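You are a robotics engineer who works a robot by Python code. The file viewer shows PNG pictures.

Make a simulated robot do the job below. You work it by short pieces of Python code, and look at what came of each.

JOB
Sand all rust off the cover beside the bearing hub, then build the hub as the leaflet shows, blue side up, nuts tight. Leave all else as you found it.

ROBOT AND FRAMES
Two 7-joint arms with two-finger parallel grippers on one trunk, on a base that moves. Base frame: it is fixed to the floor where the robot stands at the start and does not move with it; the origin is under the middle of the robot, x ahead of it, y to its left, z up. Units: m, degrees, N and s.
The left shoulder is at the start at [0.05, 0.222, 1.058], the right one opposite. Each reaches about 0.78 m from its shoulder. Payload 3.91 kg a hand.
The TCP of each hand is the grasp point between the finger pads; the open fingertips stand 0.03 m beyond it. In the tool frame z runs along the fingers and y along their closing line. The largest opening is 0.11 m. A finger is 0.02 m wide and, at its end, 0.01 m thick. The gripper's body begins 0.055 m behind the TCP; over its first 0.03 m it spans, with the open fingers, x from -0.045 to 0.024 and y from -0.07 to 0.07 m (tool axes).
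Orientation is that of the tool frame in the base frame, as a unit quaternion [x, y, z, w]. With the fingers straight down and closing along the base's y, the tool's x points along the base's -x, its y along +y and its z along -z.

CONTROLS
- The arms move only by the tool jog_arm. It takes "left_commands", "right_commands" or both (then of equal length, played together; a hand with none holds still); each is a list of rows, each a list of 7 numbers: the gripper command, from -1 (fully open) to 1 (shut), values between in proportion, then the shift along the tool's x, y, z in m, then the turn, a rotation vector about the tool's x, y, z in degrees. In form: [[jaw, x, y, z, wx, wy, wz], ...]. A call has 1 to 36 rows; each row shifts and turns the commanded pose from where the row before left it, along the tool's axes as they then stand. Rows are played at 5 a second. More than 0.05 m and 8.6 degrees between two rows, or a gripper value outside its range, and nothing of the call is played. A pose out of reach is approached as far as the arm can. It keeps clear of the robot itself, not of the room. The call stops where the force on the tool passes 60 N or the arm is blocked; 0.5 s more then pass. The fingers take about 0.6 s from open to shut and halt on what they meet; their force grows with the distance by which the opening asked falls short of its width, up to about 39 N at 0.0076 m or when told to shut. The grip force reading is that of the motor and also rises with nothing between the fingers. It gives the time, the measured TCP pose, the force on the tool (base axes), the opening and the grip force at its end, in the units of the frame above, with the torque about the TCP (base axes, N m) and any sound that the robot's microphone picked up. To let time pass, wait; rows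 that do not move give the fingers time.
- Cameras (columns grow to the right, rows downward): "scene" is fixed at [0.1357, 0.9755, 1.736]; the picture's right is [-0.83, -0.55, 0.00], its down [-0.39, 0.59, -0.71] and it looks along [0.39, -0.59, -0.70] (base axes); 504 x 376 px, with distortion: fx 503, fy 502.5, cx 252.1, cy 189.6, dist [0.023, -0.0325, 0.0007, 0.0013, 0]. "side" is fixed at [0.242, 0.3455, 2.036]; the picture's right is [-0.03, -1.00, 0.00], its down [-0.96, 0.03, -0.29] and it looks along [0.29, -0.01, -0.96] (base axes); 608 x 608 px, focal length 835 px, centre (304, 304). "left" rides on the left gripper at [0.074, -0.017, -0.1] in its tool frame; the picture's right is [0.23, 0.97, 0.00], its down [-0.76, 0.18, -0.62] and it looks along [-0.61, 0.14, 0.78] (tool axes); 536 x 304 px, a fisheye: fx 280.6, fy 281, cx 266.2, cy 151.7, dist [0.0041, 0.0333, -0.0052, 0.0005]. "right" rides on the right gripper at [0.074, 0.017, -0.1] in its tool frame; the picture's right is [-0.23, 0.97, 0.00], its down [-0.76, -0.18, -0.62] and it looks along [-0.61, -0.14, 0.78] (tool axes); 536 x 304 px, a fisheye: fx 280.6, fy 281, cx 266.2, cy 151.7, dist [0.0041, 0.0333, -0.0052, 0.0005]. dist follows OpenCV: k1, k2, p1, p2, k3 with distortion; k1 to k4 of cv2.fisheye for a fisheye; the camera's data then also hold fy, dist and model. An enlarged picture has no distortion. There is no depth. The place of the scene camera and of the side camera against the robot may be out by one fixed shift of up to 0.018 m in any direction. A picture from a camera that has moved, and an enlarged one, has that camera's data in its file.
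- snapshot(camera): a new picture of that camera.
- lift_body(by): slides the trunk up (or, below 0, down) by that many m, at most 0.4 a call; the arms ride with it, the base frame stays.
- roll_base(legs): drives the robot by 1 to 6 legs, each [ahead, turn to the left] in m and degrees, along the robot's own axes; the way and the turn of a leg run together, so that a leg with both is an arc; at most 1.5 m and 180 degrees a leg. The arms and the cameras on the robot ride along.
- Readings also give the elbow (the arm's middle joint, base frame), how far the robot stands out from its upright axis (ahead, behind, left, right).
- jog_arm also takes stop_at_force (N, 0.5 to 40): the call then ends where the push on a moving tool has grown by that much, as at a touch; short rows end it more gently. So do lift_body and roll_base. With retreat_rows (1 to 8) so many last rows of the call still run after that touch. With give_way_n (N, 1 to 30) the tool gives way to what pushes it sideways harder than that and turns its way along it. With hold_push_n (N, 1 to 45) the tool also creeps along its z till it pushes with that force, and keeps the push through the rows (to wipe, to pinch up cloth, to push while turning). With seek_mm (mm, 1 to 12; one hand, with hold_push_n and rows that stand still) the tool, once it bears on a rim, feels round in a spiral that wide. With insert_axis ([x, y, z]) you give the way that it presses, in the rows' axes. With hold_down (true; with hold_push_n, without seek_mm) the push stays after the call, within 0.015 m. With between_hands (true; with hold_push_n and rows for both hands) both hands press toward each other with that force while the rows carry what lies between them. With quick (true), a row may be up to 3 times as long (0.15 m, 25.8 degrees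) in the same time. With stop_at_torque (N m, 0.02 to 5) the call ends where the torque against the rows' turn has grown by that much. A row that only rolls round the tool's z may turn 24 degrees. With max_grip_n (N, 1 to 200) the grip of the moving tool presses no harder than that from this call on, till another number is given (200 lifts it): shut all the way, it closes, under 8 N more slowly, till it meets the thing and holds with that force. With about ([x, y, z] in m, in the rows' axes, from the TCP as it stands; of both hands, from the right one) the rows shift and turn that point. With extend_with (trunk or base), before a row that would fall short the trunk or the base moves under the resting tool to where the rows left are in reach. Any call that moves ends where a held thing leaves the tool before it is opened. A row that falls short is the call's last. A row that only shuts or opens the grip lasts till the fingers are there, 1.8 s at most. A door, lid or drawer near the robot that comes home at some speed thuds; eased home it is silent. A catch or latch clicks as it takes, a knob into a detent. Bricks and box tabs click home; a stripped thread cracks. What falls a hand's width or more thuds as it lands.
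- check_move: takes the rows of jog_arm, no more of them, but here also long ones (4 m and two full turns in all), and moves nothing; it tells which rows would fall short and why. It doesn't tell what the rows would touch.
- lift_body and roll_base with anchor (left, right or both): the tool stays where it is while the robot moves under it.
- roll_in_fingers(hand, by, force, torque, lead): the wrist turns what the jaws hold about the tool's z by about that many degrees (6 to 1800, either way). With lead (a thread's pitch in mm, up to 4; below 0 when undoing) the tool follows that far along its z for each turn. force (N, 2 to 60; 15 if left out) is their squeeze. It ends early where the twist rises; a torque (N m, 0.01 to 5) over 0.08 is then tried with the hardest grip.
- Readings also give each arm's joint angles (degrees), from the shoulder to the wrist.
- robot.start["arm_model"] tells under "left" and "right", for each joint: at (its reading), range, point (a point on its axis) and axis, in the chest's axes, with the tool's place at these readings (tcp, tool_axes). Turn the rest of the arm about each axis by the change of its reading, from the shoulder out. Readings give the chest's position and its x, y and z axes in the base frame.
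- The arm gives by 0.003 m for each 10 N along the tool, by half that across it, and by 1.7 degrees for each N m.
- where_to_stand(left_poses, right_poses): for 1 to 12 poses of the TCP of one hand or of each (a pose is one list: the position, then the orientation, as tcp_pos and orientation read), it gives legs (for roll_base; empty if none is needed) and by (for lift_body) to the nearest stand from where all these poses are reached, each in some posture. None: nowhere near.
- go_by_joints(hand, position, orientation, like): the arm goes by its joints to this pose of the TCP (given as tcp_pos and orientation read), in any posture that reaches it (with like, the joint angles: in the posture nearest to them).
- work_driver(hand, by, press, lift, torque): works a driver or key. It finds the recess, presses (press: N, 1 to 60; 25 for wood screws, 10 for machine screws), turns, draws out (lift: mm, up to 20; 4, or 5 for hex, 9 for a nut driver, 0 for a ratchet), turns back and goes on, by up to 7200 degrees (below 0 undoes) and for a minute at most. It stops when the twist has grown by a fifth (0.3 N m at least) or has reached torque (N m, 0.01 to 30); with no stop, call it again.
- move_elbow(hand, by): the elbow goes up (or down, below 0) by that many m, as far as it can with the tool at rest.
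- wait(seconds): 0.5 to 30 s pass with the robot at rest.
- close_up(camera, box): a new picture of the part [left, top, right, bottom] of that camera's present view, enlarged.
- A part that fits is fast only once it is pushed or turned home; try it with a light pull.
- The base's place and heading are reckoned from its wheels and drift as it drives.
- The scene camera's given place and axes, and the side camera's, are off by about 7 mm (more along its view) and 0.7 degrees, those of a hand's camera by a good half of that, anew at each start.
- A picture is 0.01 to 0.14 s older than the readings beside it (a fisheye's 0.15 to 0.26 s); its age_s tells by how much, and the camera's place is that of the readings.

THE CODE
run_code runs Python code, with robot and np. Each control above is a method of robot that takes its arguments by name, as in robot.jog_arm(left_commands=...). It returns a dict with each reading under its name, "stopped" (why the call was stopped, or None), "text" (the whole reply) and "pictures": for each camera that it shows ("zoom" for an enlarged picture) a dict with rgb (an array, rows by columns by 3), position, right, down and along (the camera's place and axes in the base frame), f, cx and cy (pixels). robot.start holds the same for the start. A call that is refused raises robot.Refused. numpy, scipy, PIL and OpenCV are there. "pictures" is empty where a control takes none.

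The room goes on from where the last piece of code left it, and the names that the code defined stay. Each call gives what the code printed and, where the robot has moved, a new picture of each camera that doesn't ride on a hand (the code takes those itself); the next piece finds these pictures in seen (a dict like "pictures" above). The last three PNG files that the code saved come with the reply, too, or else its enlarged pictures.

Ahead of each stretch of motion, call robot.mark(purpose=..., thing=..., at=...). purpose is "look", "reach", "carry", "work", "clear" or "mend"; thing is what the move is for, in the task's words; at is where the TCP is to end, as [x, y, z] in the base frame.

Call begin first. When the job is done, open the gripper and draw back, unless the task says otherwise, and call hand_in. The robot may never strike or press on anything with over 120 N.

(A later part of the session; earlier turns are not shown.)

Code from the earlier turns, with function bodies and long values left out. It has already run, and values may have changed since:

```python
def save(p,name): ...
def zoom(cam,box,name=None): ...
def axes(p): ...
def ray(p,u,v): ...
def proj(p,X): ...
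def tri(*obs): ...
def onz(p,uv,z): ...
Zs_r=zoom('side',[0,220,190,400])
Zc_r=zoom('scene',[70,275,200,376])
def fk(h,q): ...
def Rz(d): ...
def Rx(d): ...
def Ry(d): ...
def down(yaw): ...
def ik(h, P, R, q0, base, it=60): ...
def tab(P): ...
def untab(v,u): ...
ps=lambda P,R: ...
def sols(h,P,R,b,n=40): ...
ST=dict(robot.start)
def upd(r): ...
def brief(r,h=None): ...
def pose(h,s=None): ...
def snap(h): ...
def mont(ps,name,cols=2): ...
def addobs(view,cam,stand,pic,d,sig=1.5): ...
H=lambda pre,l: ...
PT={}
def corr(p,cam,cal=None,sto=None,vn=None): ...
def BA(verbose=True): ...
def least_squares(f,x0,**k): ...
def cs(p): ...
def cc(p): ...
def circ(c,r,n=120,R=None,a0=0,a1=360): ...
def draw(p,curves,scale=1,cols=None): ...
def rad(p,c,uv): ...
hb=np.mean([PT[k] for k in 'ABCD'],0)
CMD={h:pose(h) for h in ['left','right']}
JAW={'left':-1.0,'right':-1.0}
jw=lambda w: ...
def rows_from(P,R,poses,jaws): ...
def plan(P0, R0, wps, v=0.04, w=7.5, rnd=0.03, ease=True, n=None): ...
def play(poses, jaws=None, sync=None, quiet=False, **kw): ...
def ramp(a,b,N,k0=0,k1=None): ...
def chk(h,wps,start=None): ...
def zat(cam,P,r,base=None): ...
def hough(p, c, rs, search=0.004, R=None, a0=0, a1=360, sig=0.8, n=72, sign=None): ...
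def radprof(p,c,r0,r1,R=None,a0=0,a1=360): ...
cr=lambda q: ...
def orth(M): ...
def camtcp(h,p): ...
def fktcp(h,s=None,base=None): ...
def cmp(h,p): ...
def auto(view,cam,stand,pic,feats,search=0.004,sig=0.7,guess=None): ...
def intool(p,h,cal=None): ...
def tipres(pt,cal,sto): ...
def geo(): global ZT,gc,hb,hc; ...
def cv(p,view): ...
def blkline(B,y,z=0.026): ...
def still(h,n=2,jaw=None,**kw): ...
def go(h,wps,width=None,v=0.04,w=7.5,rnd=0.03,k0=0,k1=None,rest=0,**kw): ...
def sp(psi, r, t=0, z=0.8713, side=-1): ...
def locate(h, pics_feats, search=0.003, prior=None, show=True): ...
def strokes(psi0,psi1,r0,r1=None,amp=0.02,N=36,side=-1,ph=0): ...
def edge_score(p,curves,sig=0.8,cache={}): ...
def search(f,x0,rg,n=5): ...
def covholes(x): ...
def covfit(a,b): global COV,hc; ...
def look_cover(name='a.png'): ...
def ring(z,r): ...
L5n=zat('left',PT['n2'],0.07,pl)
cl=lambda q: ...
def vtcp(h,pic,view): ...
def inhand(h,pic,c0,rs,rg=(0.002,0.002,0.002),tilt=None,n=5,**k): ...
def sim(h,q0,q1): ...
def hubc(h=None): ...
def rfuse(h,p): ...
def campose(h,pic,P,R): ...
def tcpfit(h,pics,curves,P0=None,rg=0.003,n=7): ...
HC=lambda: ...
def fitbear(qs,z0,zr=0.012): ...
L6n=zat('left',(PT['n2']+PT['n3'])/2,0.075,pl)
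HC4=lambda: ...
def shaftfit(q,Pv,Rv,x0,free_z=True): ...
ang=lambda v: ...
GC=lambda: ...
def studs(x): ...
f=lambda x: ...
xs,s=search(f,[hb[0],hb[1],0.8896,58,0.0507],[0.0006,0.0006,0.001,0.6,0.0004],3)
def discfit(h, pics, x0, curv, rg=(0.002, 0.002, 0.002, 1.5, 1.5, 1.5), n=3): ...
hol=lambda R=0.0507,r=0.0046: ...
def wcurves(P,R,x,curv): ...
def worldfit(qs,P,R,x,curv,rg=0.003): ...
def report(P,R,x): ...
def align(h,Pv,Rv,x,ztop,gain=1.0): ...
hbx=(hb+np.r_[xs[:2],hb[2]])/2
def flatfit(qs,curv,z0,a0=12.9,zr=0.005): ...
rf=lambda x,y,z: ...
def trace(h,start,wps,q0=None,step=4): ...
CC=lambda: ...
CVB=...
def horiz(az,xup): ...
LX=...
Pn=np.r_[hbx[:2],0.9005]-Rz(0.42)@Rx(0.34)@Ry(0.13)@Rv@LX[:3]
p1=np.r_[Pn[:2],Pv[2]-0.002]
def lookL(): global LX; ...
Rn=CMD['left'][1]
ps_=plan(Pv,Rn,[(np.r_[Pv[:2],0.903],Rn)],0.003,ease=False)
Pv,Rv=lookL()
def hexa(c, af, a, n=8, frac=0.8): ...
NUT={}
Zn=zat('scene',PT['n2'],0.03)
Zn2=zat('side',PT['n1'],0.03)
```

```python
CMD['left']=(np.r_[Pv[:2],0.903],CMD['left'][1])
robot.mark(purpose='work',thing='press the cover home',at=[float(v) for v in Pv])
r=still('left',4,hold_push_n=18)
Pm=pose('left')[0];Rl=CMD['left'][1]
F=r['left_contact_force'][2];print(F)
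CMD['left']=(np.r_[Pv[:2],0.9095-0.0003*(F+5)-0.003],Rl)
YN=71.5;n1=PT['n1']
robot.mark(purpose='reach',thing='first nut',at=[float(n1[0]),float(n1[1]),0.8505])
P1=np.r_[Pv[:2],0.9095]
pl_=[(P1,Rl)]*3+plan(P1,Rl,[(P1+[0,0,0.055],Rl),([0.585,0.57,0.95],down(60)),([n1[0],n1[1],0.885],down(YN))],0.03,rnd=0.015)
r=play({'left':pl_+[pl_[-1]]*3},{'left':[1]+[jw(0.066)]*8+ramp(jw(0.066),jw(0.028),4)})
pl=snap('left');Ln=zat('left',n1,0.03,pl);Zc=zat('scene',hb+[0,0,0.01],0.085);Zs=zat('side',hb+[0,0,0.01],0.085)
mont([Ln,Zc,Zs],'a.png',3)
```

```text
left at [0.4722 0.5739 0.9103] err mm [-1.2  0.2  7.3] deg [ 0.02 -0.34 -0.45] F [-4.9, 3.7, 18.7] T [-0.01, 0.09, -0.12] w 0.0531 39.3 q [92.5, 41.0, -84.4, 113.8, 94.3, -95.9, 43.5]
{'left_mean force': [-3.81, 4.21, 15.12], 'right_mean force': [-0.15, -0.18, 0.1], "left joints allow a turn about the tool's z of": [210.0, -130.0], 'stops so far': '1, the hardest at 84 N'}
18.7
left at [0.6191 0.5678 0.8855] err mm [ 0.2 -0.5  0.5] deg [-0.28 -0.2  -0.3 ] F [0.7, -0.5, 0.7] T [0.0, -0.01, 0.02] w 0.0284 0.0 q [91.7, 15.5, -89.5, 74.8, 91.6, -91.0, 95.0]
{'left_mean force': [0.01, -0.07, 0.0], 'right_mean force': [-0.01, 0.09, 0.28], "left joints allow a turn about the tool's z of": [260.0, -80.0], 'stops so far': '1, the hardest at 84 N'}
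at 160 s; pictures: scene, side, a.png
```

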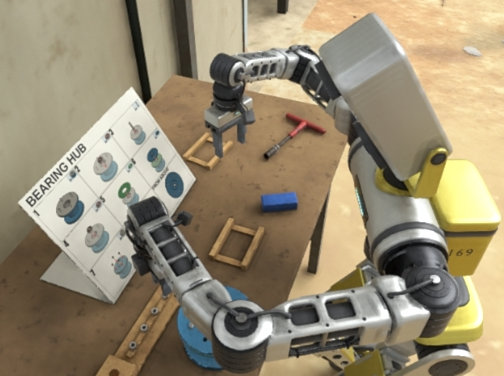

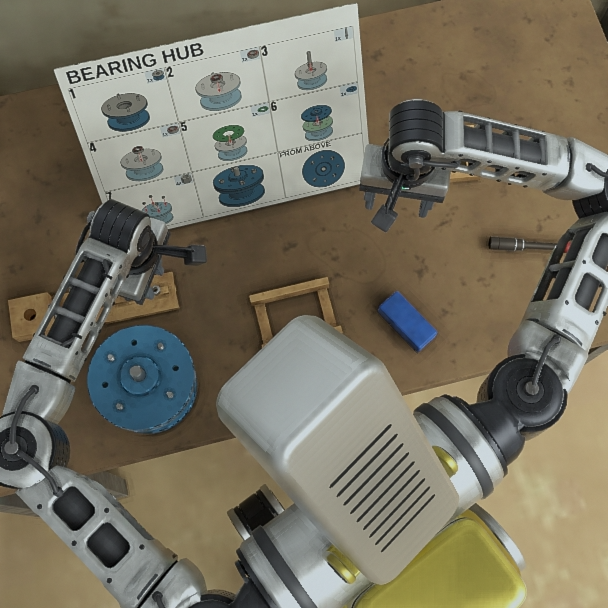

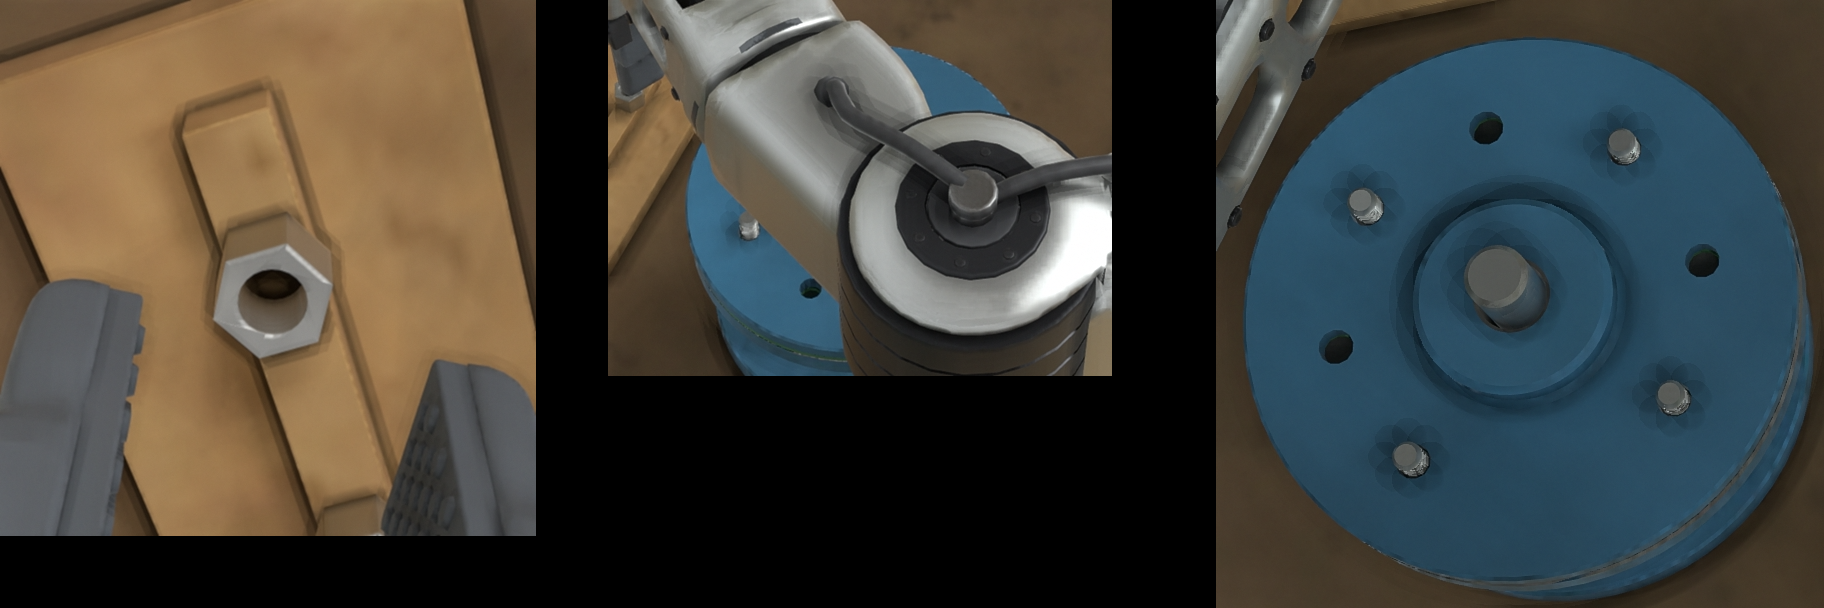

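```python
ZCV=0.8787
CVW=[circ([0,0,0],0.0742,120),circ([0,0,0.012],0.0253,60)]+[circ([0.0507*np.cos(a),0.0507*np.sin(a),0],0.0046,20) for a in np.radians([0,90,270])]
def covw(x): return [c@Rz(x[2]).T+[x[0],x[1],ZCV] for c in CVW]
q=cs(Zs);print(radprof(q,[hbx[0],hbx[1],ZCV+0.012],0.022,0.029),radprof(q,[hbx[0],hbx[1],ZCV],0.07,0.078,a0=-20,a1=110))
CW,s=search(lambda x:edge_score(q,covw(x)),[hbx[0],hbx[1],12.5],[0.001,0.001,1],5);print(CW,s)
zz=[zat('side',PT[k],0.03) for k in 'ADCB']
x2,s=search(lambda x:sum(edge_score(cs(z),[circ(studs([x[0],x[1],xs[2],x[2],0.0507])[i],0.0032,30)]) for i,z in enumerate(zz)),[xs[0],xs[1],xs[3]],[0.0006,0.0006,0.6],5);print(x2,xs)
STD=dict(zip('ADCB',studs([x2[0],x2[1],xs[2],x2[2],0.0507])));print(STD)
def nutfit(pic,c0,rg=0.003,a0=30):
    q=intool(pic,'left')
    cu=lambda x:hexa(x[:3],0.0131,x[3],6)+[circ(x[:3],0.0041,24)]
    x,s=search(lambda x:edge_score(q,cu(x)),[*c0,a0],[rg,rg,rg,4],5);print('nut in tool',np.round(x[:3]*1000,2),round(x[3]-30,1),round(s,2));return x,draw(q,cu(x))
def nutfit_z(pic,P,R,ztop):
    # nut at a known height: only its place in the plane is free
    q=campose('left',pic,P,R);return q
P,R=camtcp('left',pl);x,im=nutfit(Ln,R.T@(n1-P));R=rfuse('left',pl);print('TCP by nut',n1-R@x[:3],'cmd',CMD['left'][0],'read',pose('left')[0],P)
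mont([im,draw(q,covw(CW))],'b.png')
```

```text
[(np.float64(25.9), np.float64(2.0)), (np.float64(26.6), np.float64(3.6)), (np.float64(27.4), np.float64(4.4)), (np.float64(28.6), np.float64(1.3))] [(np.float64(75.4), np.float64(7.4)), (np.float64(76.1), np.float64(6.4))]
[ 0.4732  0.5746 13.1121] 2.8490016285121595
[ 0.473   0.5738 57.863 ] [ 0.4726  0.5736  0.8907 57.8382  0.0507]
{'A': array([0.4999, 0.6168, 0.8907]), 'D': array([0.43  , 0.6008, 0.8907]), 'C': array([0.446 , 0.5309, 0.8907]), 'B': array([0.5159, 0.5469, 0.8907])}
nut in tool [-1.95  0.46 60.53] -0.4 5.88
TCP by nut [0.6185 0.5667 0.8876] cmd [0.6189 0.5683 0.885 ] read [0.6191 0.5678 0.8855] [0.6185 0.5696 0.8866]
at 160 s; pictures: b.png
```

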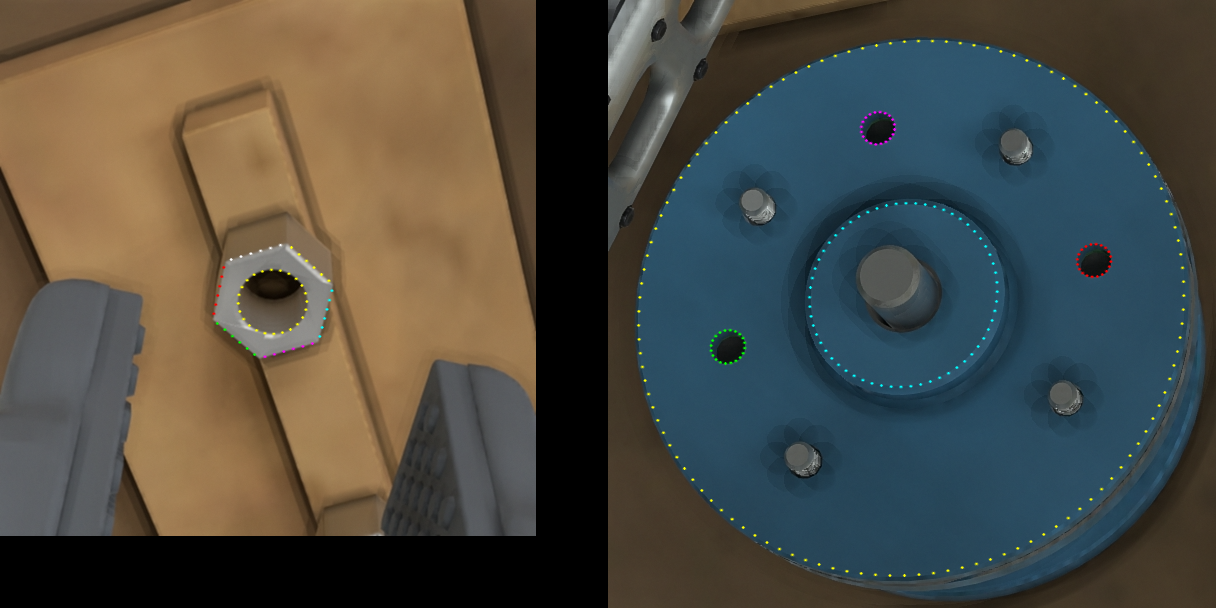

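```python
FKB={}
def zfuse(h,p):
    # height of the TCP from the three readings
    fz=fk(h,ST[h+'_joint angles'])[0][2]+1.0595+(0.18-ST['trunk travel left (down, up)'][1])
    return np.array([pose(h)[0][2],camtcp(h,p)[0][2],fz])
def racktcp(k,pl,others):
    zs=zfuse('left',pl);R=rfuse('left',pl);P0=np.r_[CMD['left'][0][:2],zs[:2].mean()]
    pics=[(zat('left',PT[j],0.025,pl),j) for j in [k]+others]
    cu=lambda j:hexa(PT[j],0.0131,NUT[j],6)+[circ(PT[j],0.0041,24)]
    f=lambda x:sum(edge_score(campose('left',pic,P0+x,R),cu(j)) for pic,j in pics)-0.15*(x[2]/0.0008)**2
    x,s=search(f,[0,0,0],[0.003,0.003,0.001],7);P=P0+x
    print('z readings',zs,'TCP',P,'nut in tool',np.round(R.T@(PT[k]-P)*1000,2))
    return P,R,[draw(campose('left',pic,P,R),cu(j)) for pic,j in pics]
Pv,Rv,ims=racktcp('n1',pl,['n2'])
RLv=Rx(0.28)@Ry(0.2)@down(YN+0.3)
CMD['left']=(Pv,CMD['left'][1]);tg=np.r_[n1[:2],0.8503]
r=go('left',[(tg+[0,0,0.015],RLv),(tg,RLv)],width=0.024,v=0.014,rnd=0.005,rest=3)
pl=snap('left');Pv,Rv,ims2=racktcp('n1',pl,[]);mont(ims+ims2+[zat('scene',n1,0.03)],'a.png')
```

```text
z readings [0.8855 0.8866 0.8827] TCP [0.6185 0.5669 0.8872] nut in tool [-1.7   0.42 60.08]
left at [0.6176 0.5692 0.8504] err mm [-1.3  0.9  0.1] deg [-0.07  0.1  -0.6 ] F [0.0, -0.2, 0.2] T [0.02, -0.01, -0.02] w 0.0236 0.0 q [88.1, 15.4, -91.1, 74.7, 88.6, -88.2, 94.9]
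{'left_mean force': [0.06, 0.14, -0.17], 'right_mean force': [-0.23, 0.28, 0.21], "left joints allow a turn about the tool's z of": [260.0, -70.0], 'stops so far': '1, the hardest at 84 N'}
z readings [0.8504 0.8501 0.8458] TCP [0.6186 0.5685 0.8502] nut in tool [ 0.13 -0.48 23.13]
at 162 s; pictures: scene, side, a.png
```

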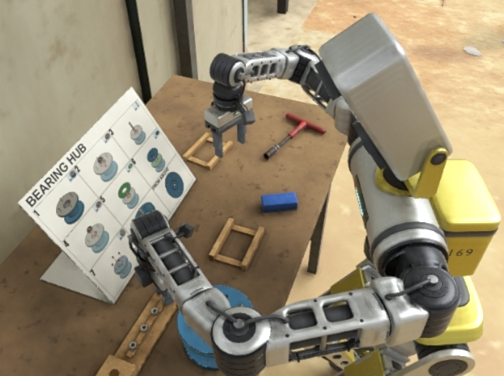

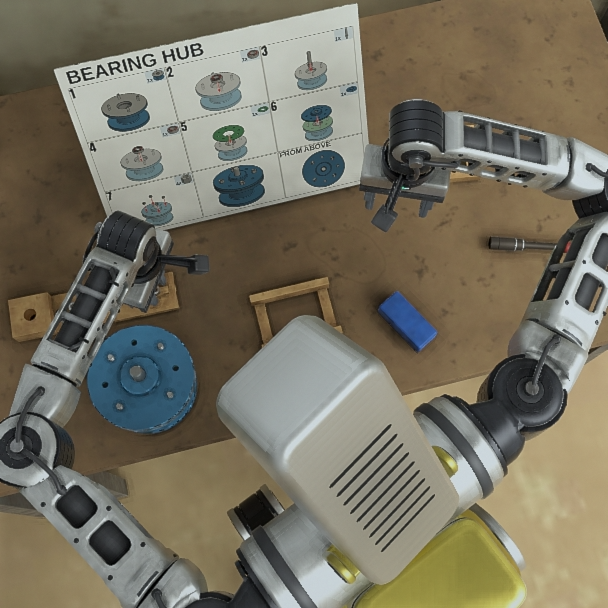

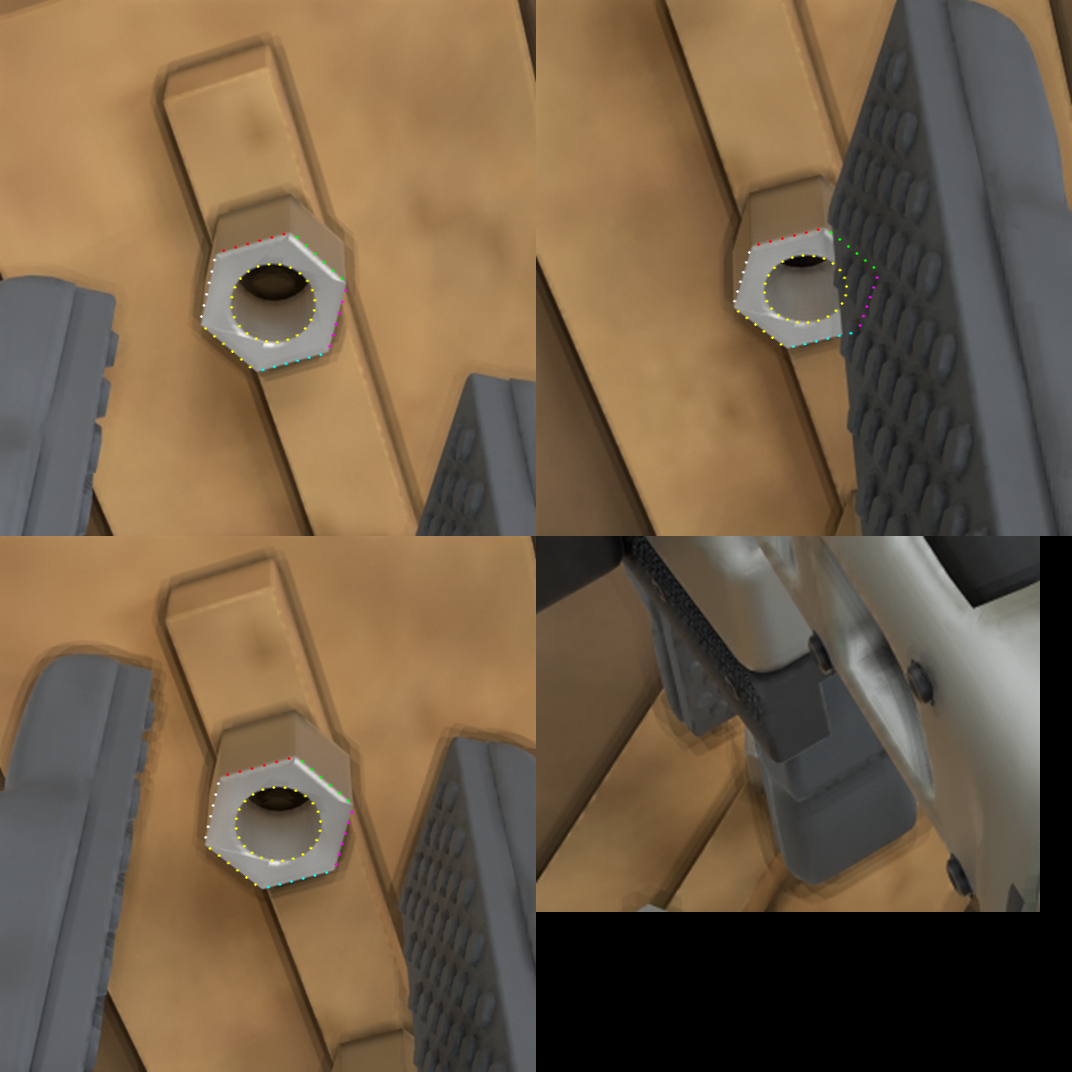

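```python
def nut_inhand(z=0.0231):
    pl=snap('left');P,R=camtcp('left',pl);pic=zat('left',P+R@np.array([0,0,0.026]),0.022,pl);q=intool(pic,'left')
    cu=lambda x:hexa([x[0],x[1],z],0.0131,x[2],6)+[circ([x[0],x[1],z],0.0041,24)]
    x,s=search(lambda x:edge_score(q,cu(x)),[0,0,30],[0.0015,0.001,4],5);print('nut in hand',np.round(x[:2]*1000,2),round(x[2]-30,1),round(s,2))
    return np.array([x[0],x[1],z]),draw(q,cu(x))
CVW[1]=circ([0,0,0.012],0.0259,60)
DONE=[]
def studtcp(k,show=True):
    pl=snap('left');pics=[zat('left',hbx+[0,0,0.01],0.085,pl),zat('left',STD[k],0.035,pl)]
    cu=covw(CW)+[circ(STD[j],0.0032,30) for j in 'ABCD' if j not in DONE]
    Pv,Rv,ims=tcpfit('left',pics,cu,rg=0.003,n=7)
    print('tool axis at stud top - stud',np.round((Pv+Rv[:,2]*(Pv[2]-STD[k][2])-STD[k])*1000,2)[:2],'z',Pv[2])
    return Pv,Rv,ims
CMD['left']=(Pv,CMD['left'][1])
r=still('left',1,1.0);NH,im0=nut_inhand()
K='B';s_=STD[K]
robot.mark(purpose='carry',thing='first nut',at=[float(s_[0]),float(s_[1]),0.924])
r=go('left',[(Pv+[0,0,0.04],RLv),([0.585,0.56,0.94],RLv),([s_[0],s_[1],0.947],RLv),([s_[0],s_[1],0.931],RLv)],v=0.03,rnd=0.012,rest=3)
NH,im0=nut_inhand();Pv,Rv,ims=studtcp(K)
print('nut bottom - stud top',(Pv+Rv@(NH+[0,0,0.01])-s_)*1000)
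mont([im0]+ims+[zat('side',s_+[0,0,0.005],0.03)],'a.png')
```

```text
left at [0.6176 0.5691 0.8503] err mm [-1.   0.6  0.1] deg [-0.07  0.1  -0.6 ] F [-0.1, -0.5, -0.2] T [-0.02, -0.01, 0.0] w 0.0123 38.7 q [88.1, 15.4, -91.1, 74.7, 88.6, -88.2, 94.9]
{'left_mean force': [0.33, 0.05, -0.19], 'right_mean force': [0.09, 0.07, 0.19], "left joints allow a turn about the tool's z of": [260.0, -70.0], 'stops so far': '1, the hardest at 84 N'}
nut in hand [-0.01  0.14] -0.3 4.0
left at [0.5146 0.5502 0.9318] err mm [-1.3  3.3  0.8] deg [-0.23  0.12 -0.6 ] F [0.2, 0.7, 0.2] T [0.01, 0.01, 0.0] w 0.0123 38.8 q [97.3, 31.2, -86.4, 104.6, 98.0, -95.8, 109.6]
{'left_mean force': [-0.14, 0.14, -0.25], 'right_mean force': [-0.26, 0.05, 0.31], "left joints allow a turn about the tool's z of": [280.0, -60.0], 'stops so far': '1, the hardest at 84 N'}
nut in hand [-0.02  0.1 ] -1.2 3.3
tcp - cmd mm [-1.21  3.03  0.01] score 3.84 rot - cmd [-0.19  0.06 -0.58]
tool axis at stud top - stud [-1.39  3.1 ] z 0.9310081538057476
nut bottom - stud top [-1.4428  3.1364  7.1853]
at 165 s; pictures: scene, side, a.png
```

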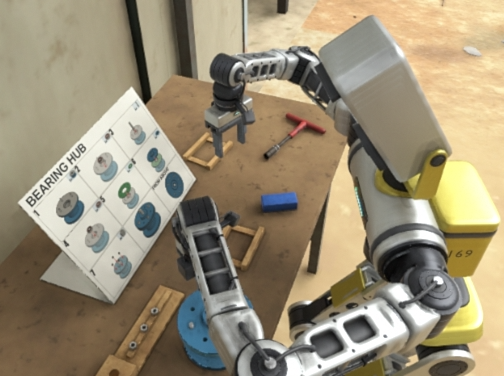

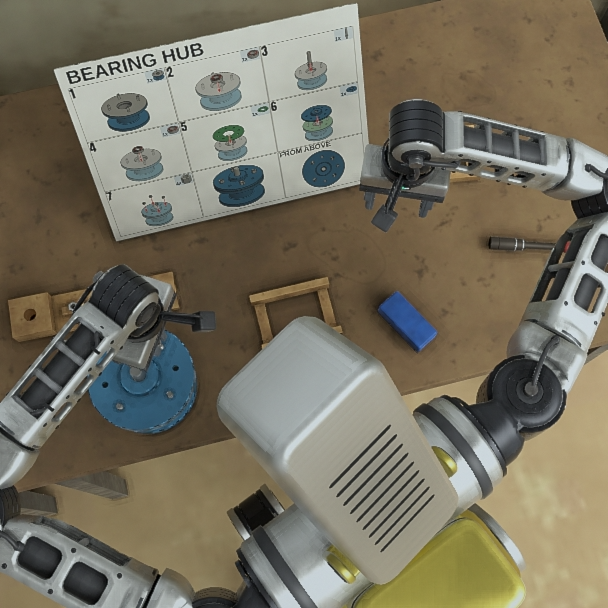

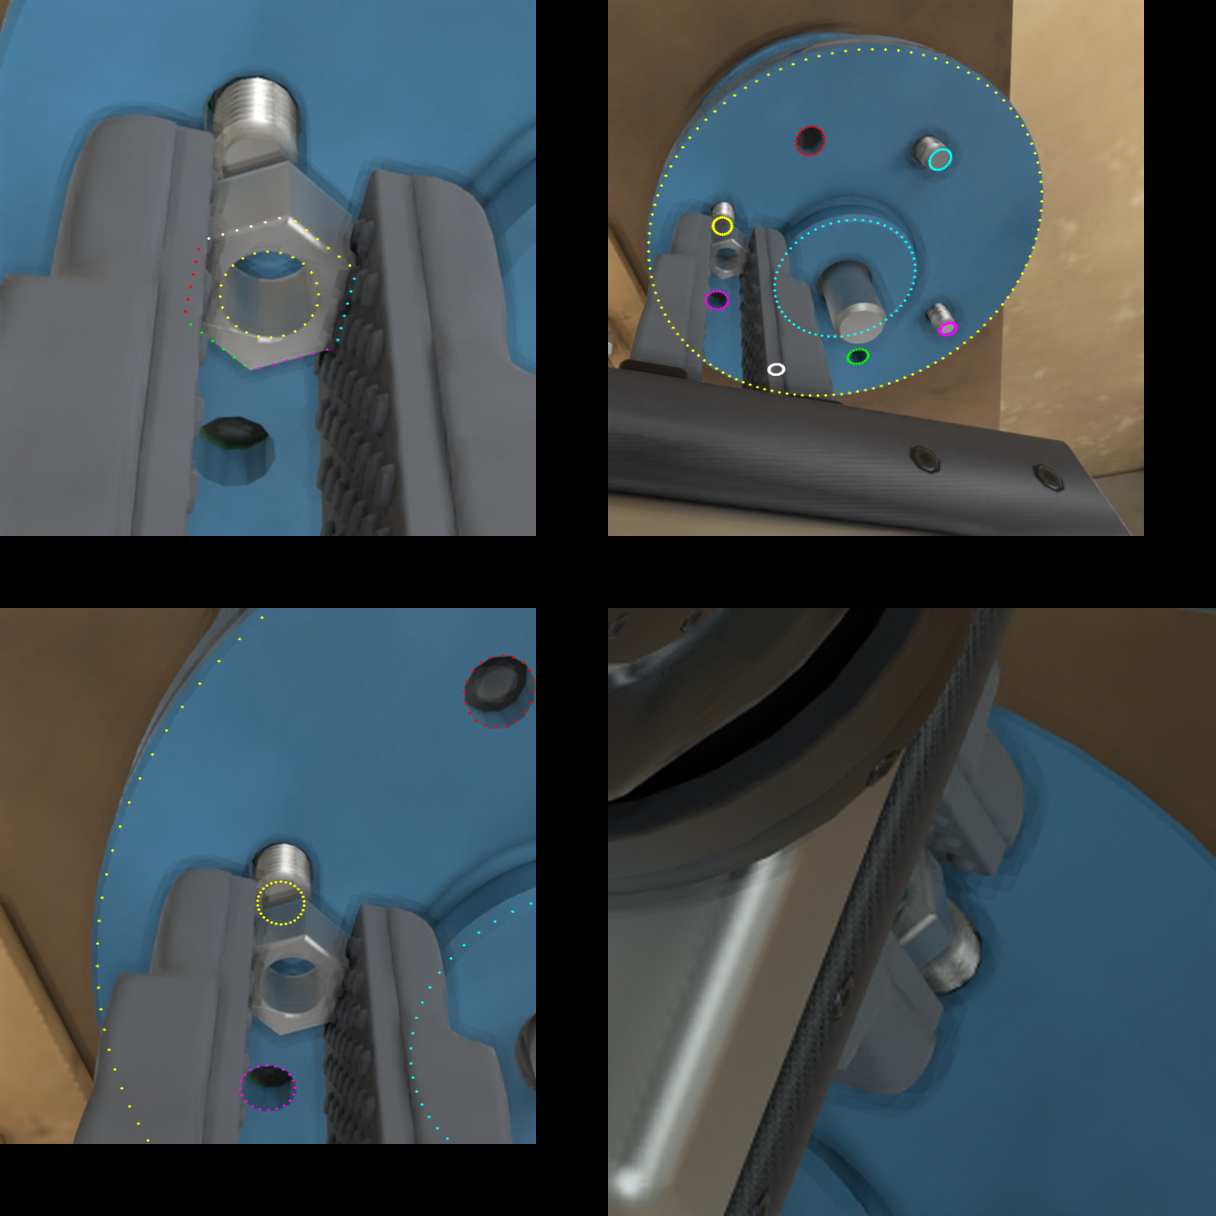

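```python
def correct(k,Pv,Rv,gap,v=0.004,**kw):
    e=Pv+Rv@(NH+[0,0,0.01])-STD[k];Rc=CMD['left'][1];CMD['left']=(Pv.copy(),Rc)
    return go('left',[(Pv-e+[0,0,gap],Rc)],v=v,rest=3,**kw)
r=correct(K,Pv,Rv,0.002)
Pv,Rv,ims=studtcp(K);print('nut bottom - stud top',(Pv+Rv@(NH+[0,0,0.01])-s_)*1000)
mont([ims[1],zat('side',s_+[0,0,0.005],0.03)],'a.png')
```

```text
left at [0.5159 0.545  0.9256] err mm [-0.2 -1.8 -0.2] deg [-0.23  0.12 -0.6 ] F [-0.2, -0.5, -0.3] T [0.02, 0.0, 0.01] w 0.0123 39.5 q [96.6, 30.4, -86.8, 104.5, 97.3, -95.1, 110.2]
{'left_mean force': [0.08, 0.22, 0.06], 'right_mean force': [-0.09, 0.3, 0.15], "left joints allow a turn about the tool's z of": [280.0, -60.0], 'stops so far': '1, the hardest at 84 N'}
tcp - cmd mm [ 1.31 -1.46 -1.04] score 3.76 rot - cmd [-0.21  0.07 -0.6 ]
tool axis at stud top - stud [ 1.39 -1.53] z 0.9247812879476118
nut bottom - stud top [ 1.3074 -1.4743  0.9584]
at 166 s; pictures: scene, side, a.png
```

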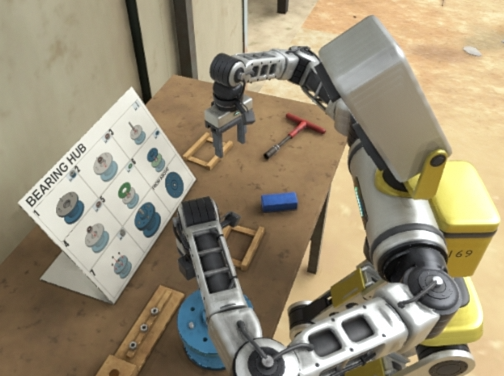

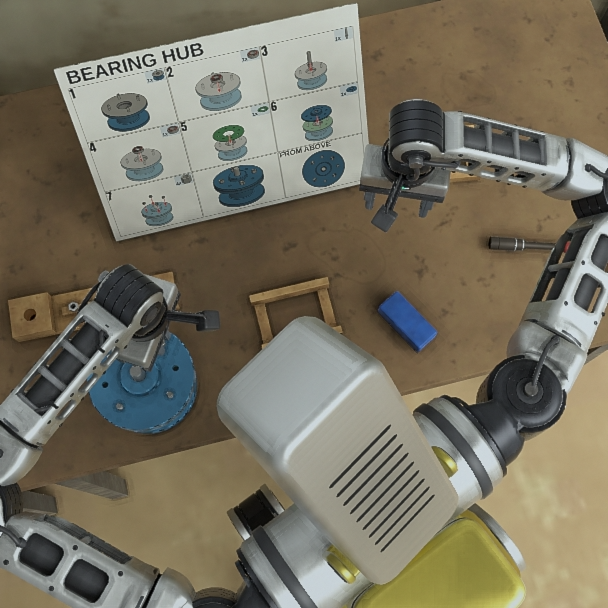

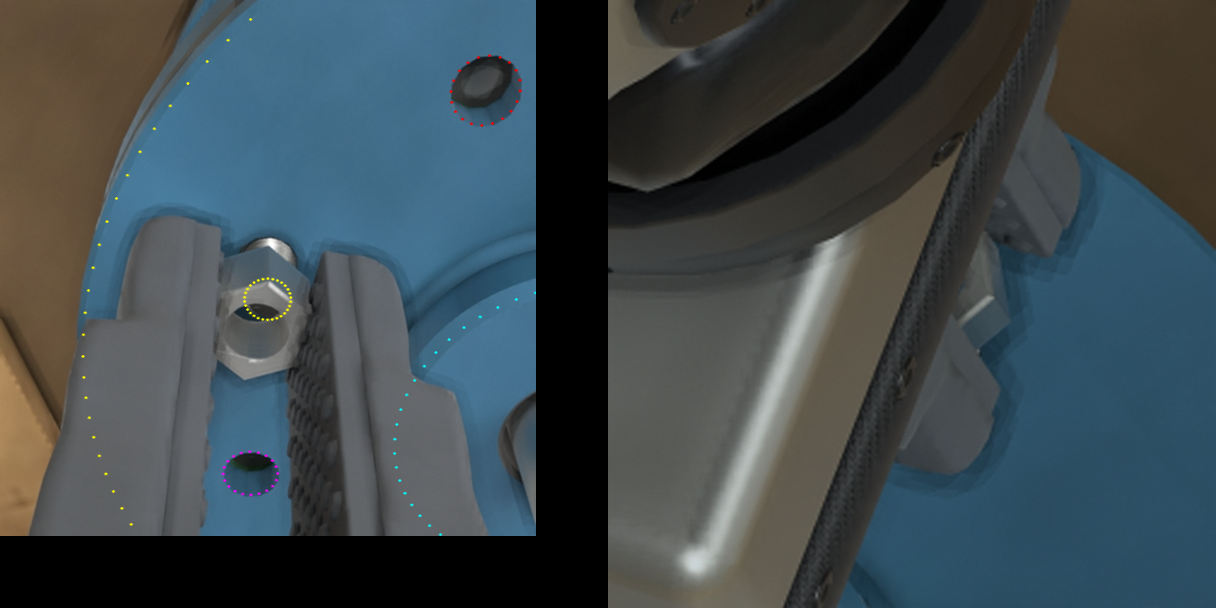

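```python
r=correct(K,Pv,Rv,0.001)
Pv,Rv,ims=studtcp(K);print('nut bottom - stud top',(Pv+Rv@(NH+[0,0,0.01])-s_)*1000)
mont([ims[1],zat('side',s_+[0,0,0.005],0.03)],'a.png')
```

```text
left at [0.5173 0.5455 0.9255] err mm [ 1.2 -1.3  0.7] deg [-0.23  0.12 -0.6 ] F [-0.9, -0.5, 0.3] T [0.01, 0.02, -0.01] w 0.0123 39.2 q [96.6, 30.6, -86.8, 104.6, 97.2, -95.2, 110.1]
{'left_mean force': [-0.04, -0.12, 0.07], 'right_mean force': [-0.42, -0.21, 0.07], "left joints allow a turn about the tool's z of": [280.0, -60.0], 'stops so far': '1, the hardest at 84 N'}
tcp - cmd mm [ 0.67 -0.35  0.06] score 3.78 rot - cmd [-0.17  0.08 -0.55]
tool axis at stud top - stud [ 0.74 -0.38] z 0.9248862831799424
nut bottom - stud top [ 0.6647 -0.3301  1.0635]
at 167 s; pictures: scene, side, a.png
```

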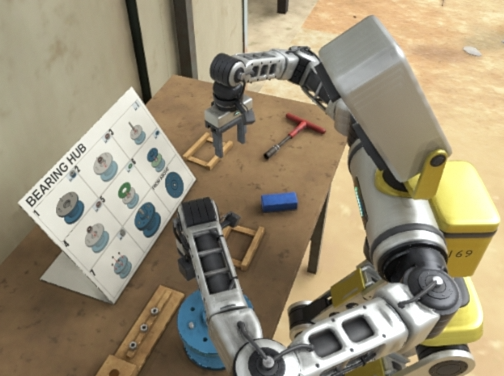

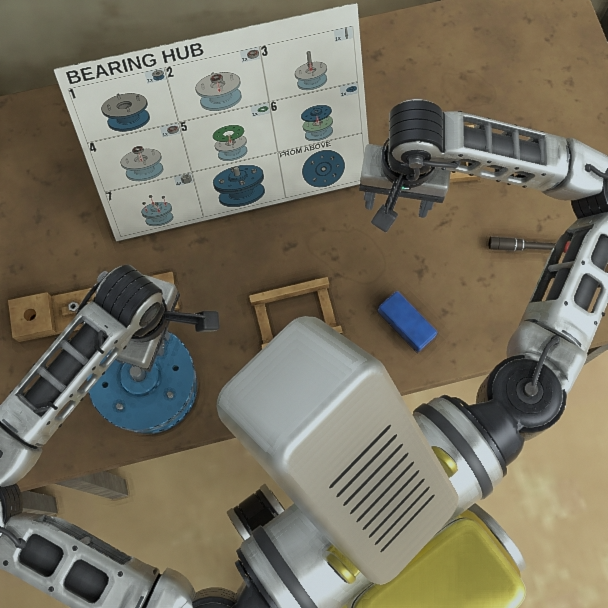

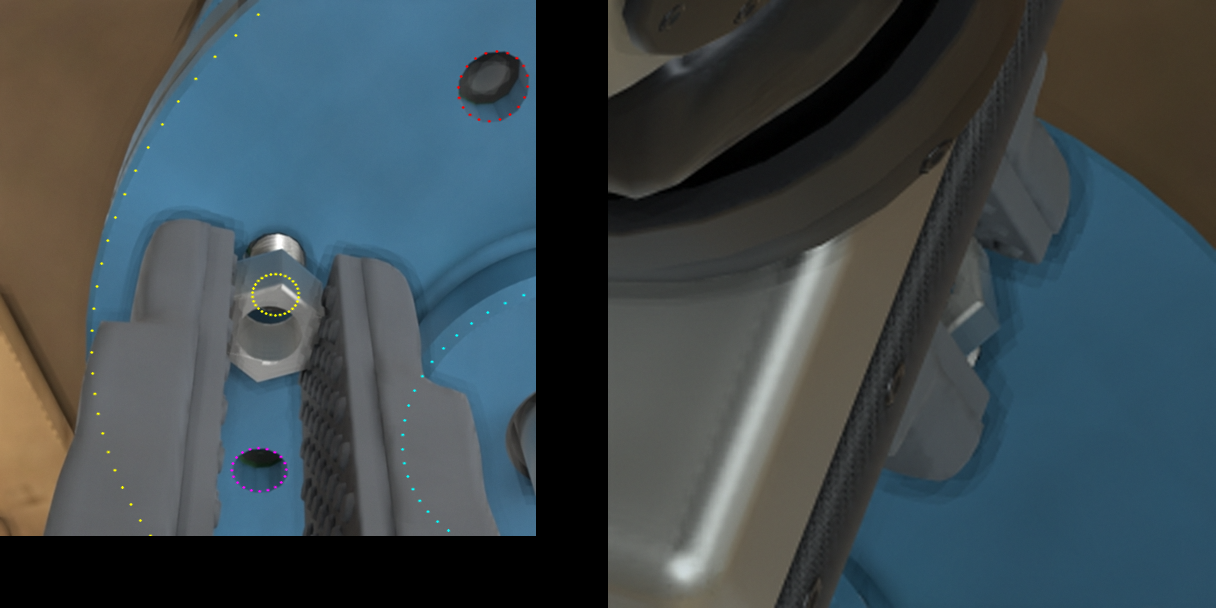

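```python
robot.mark(purpose='work',thing='screw the first nut on',at=[float(s_[0]),float(s_[1]),0.912])
e=Pv+Rv@(NH+[0,0,0.01])-s_;Rc=CMD['left'][1];CMD['left']=(Pv.copy(),Rc);t=Pv-[e[0],e[1],0]
r=play({'left':[(t,Rc)]*6},hold_push_n=5)
Pv,Rv,ims=studtcp(K);NH2,im0=nut_inhand();print('nut bottom - stud top',(Pv+Rv@(NH+[0,0,0.01])-s_)*1000)
mont([ims[1],im0],'a.png')
```

```text
left at [0.5154 0.5473 0.9175] err mm [-0.7  0.6 -7.4] deg [-0.16  0.03 -0.6 ] F [-0.9, 0.8, 3.2] T [0.03, 0.0, 0.02] w 0.0123 38.8 q [95.7, 30.9, -87.3, 105.1, 96.2, -94.4, 110.1]
{'left_mean force': [0.25, 0.41, 1.1], 'right_mean force': [0.14, 0.01, 0.19], "left joints allow a turn about the tool's z of": [280.0, -60.0], 'stops so far': '1, the hardest at 84 N'}
tcp - cmd mm [-1.58  2.04  1.2 ] score 2.83 rot - cmd [-0.17 -0.04 -0.61]
tool axis at stud top - stud [-1.44  1.99] z 0.9260848880270904
nut in hand [0.01 0.1 ] -0.1 4.03
nut bottom - stud top [-1.512   2.0377  2.2617]
at 169 s; pictures: scene, side, a.png
```

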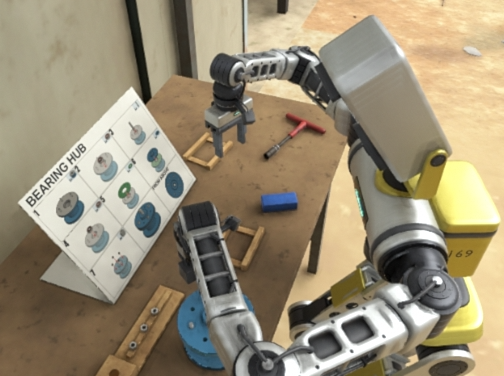

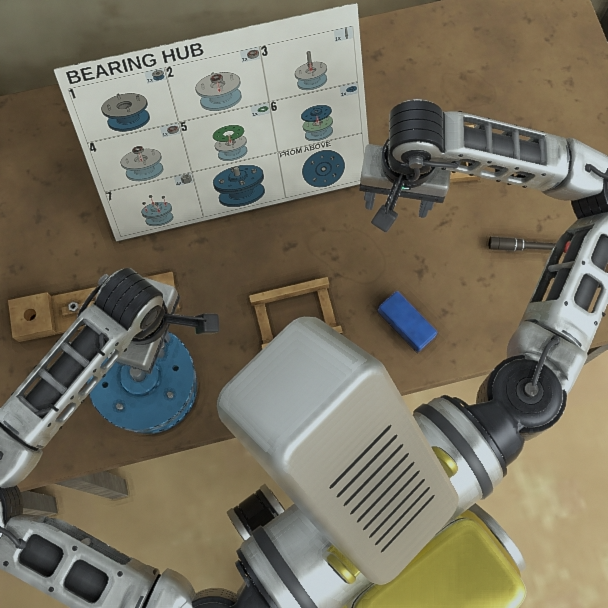

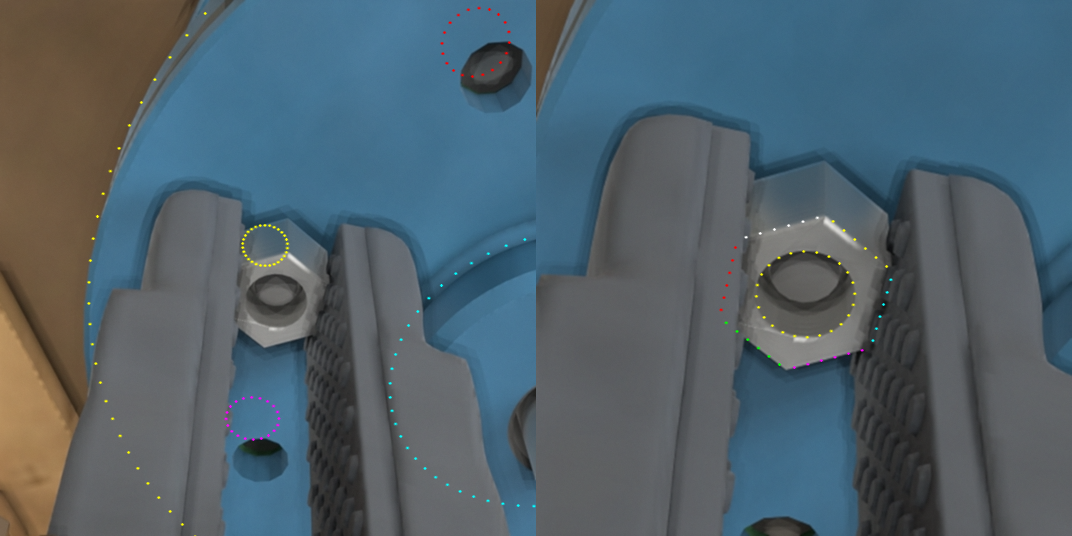

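```python
def studtcp(k,z=None):
    pl=snap('left');pics=[zat('left',hbx+[0,0,0.01],0.085,pl),zat('left',STD[k],0.035,pl)]
    cu=covw(CW)+[circ(STD[j],0.0032,30) for j in 'ABCD' if j not in DONE and j!=k]
    P0=(pose('left')[0]+camtcp('left',pl)[0])/2
    Pv,Rv,ims=tcpfit('left',pics,cu,P0=P0,rg=0.003,n=7)
    print('tool axis at stud top - stud',np.round((Pv+Rv[:,2]*(Pv[2]-STD[k][2])-STD[k])*1000,2)[:2],'z',round(Pv[2],4),'nut bottom over face mm',round((Pv[2]-0.0331-ZCV)*1000,2))
    return Pv,Rv,ims
Pv,Rv,ims=studtcp(K)
def rollrows(h,deg,step=24,jaw=1.0,**kw):
    n=int(np.ceil(abs(deg)/step));r=upd(robot.jog_arm(**{h+'_commands':[[jaw,0,0,0,0,0,deg/n]]*n+[[jaw,0,0,0,0,0,0]]*2},**kw));JAW[h]=jaw
    CMD[h]=(CMD[h][0],CMD[h][1]@Rz(deg));brief(r,h);print({k:v for k,v in r.items() if k not in robot.start});return r
r=rollrows('left',240,hold_push_n=5,stop_at_torque=0.3)
Pv,Rv,ims=studtcp(K);mont(ims,'a.png')
```

```text
tcp - cmd mm [-0.97  1.81 -9.25] score 3.55 rot - cmd [-0.17 -0.04 -0.61]
tool axis at stud top - stud [-0.79  1.75] z 0.9156 nut bottom over face mm 3.84
t 171.5 stopped None
left [0.5162 0.5471 0.916 ] [0.995 0.1   0.001 0.   ] F [0.5, 1.6, 5.0] T [0.01, 0.08, 0.01] w 0.0123 39.0 q [87.6, 30.3, -77.7, 105.4, 91.0, -101.2, -129.1]
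{'left_mean force': [-0.69, 0.96, 3.93], 'right_mean force': [-0.04, 0.01, -0.45], "left joints allow a turn about the tool's z of": [40.0, -300.0], 'stops so far': '1, the hardest at 84 N'}
tcp - cmd mm [ -1.33   0.58 -10.68] score 3.12 rot - cmd [-0.34 -0.23 -0.28]
tool axis at stud top - stud [-1.07  0.44] z 0.9142 nut bottom over face mm 2.41
at 172 s; pictures: scene, side, a.png
```

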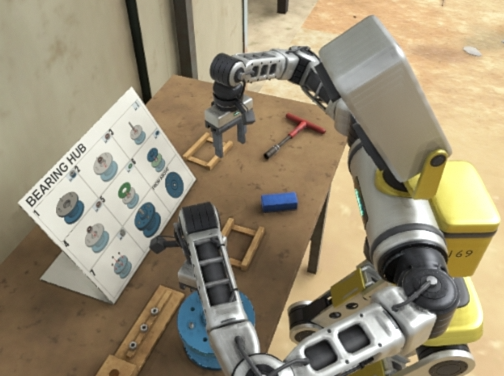

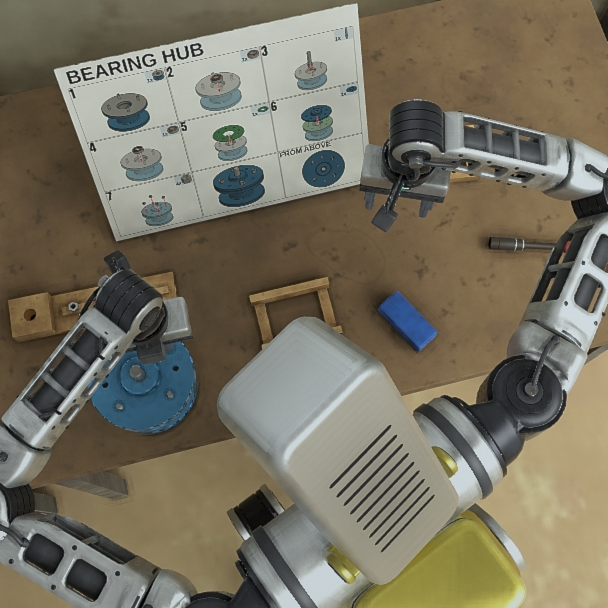

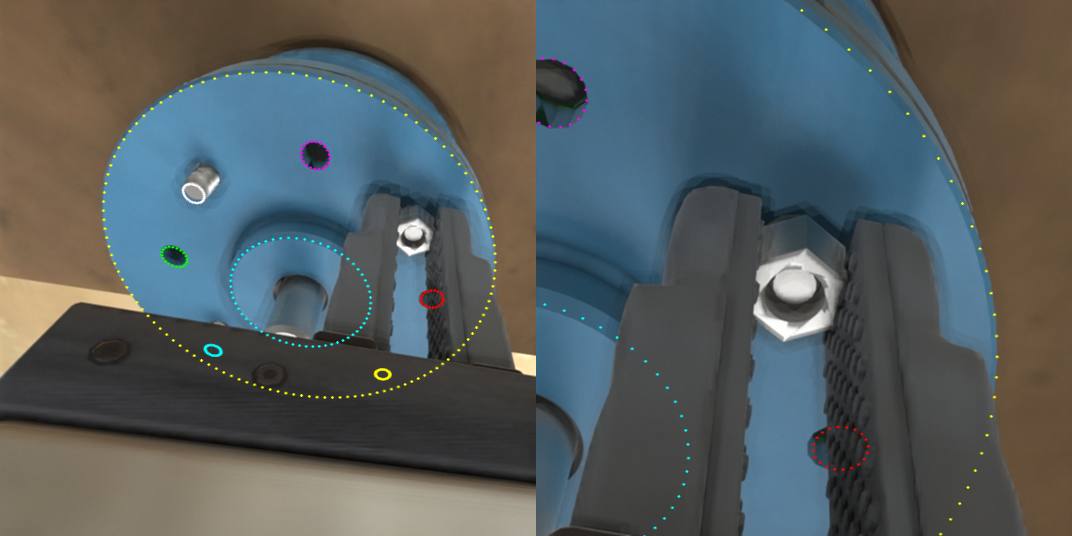

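```python
def hubcheck():
    Zs=zat('side',hbx+[0,0,0.01],0.085);Zc=zat('scene',hbx+[0,0,0.01],0.085);qs=[cs(Zs),cc(Zc)]
    x,s=search(lambda x:sum(edge_score(q,covw(x)) for q in qs),CW,[0.002,0.002,2],5);print('cover moved',np.round((x-CW)*[1000,1000,1],2),round(s,2));return x,Zs,Zc
x,Zs,Zc=hubcheck()
r=upd(robot.roll_in_fingers(hand='left',by=1800,force=20,torque=0.4,lead=1.25));print(r['text'])
x,Zs,Zc=hubcheck();Pv,Rv,ims=studtcp(K);mont(ims+[Zs,Zc],'a.png')
```

```text
cover moved [ 0.32 -1.14 -0.19] 4.75
time: 234.2
left_tcp_pos: [0.5165, 0.5476, 0.9135]
left_orientation: [0.997, -0.081, -0.006, -0.003]
left_contact_force: [0.6, -0.4, -0.6]
left_mean force: [0.08, -0.05, -0.12]
left_ft_torque: [-0.03, -0.01, 0.0]
left_gripper_width: 0.0216
left_grasp_force: 0.0
left_joint angles: [77.5, 26.9, -65.9, 104.9, 83.5, -111.1, -150.4]
left_elbow: [0.2951, 0.7002, 1.0022]
right_tcp_pos: [0.6991, 0.2097, 0.9796]
right_orientation: [0.088, 0.996, -0.001, 0.0]
right_contact_force: [0.0, -0.2, -0.1]
right_mean force: [-0.02, -0.21, -0.15]
right_ft_torque: [0.01, -0.01, -0.02]
right_gripper_width: 0.0648
right_grasp_force: 0.0
right_joint angles: [88.1, 67.5, -64.6, 117.1, -79.3, 111.5, -82.8]
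right_elbow: [0.6675, -0.0528, 1.0623]
trunk travel left (down, up): [-0.299, 0.184]
robot x, y, heading: [0.2337, 0.2352, 35.6]
stands out: [0.5, 0.293, 0.406, 0.559]
chest position: [0.2329, 0.2373, 1.0572]
chest axes: [[0.813, 0.5822, 0.0], [-0.5822, 0.813, 0.0], [0.0, 0.0, 1.0]]
stops so far: 1, the hardest at 84 N
fingers rolled: 1100.0
strokes: 7
cover moved [ 0.46 -1.   -0.14] 4.37
tcp - cmd mm [ -0.17   0.73 -13.93] score 2.74 rot - cmd [ -0.03   0.53 -21.04]
tool axis at stud top - stud [-0.15  0.76] z 0.911 nut bottom over face mm -0.84
at 234 s; pictures: scene, side, a.png
```

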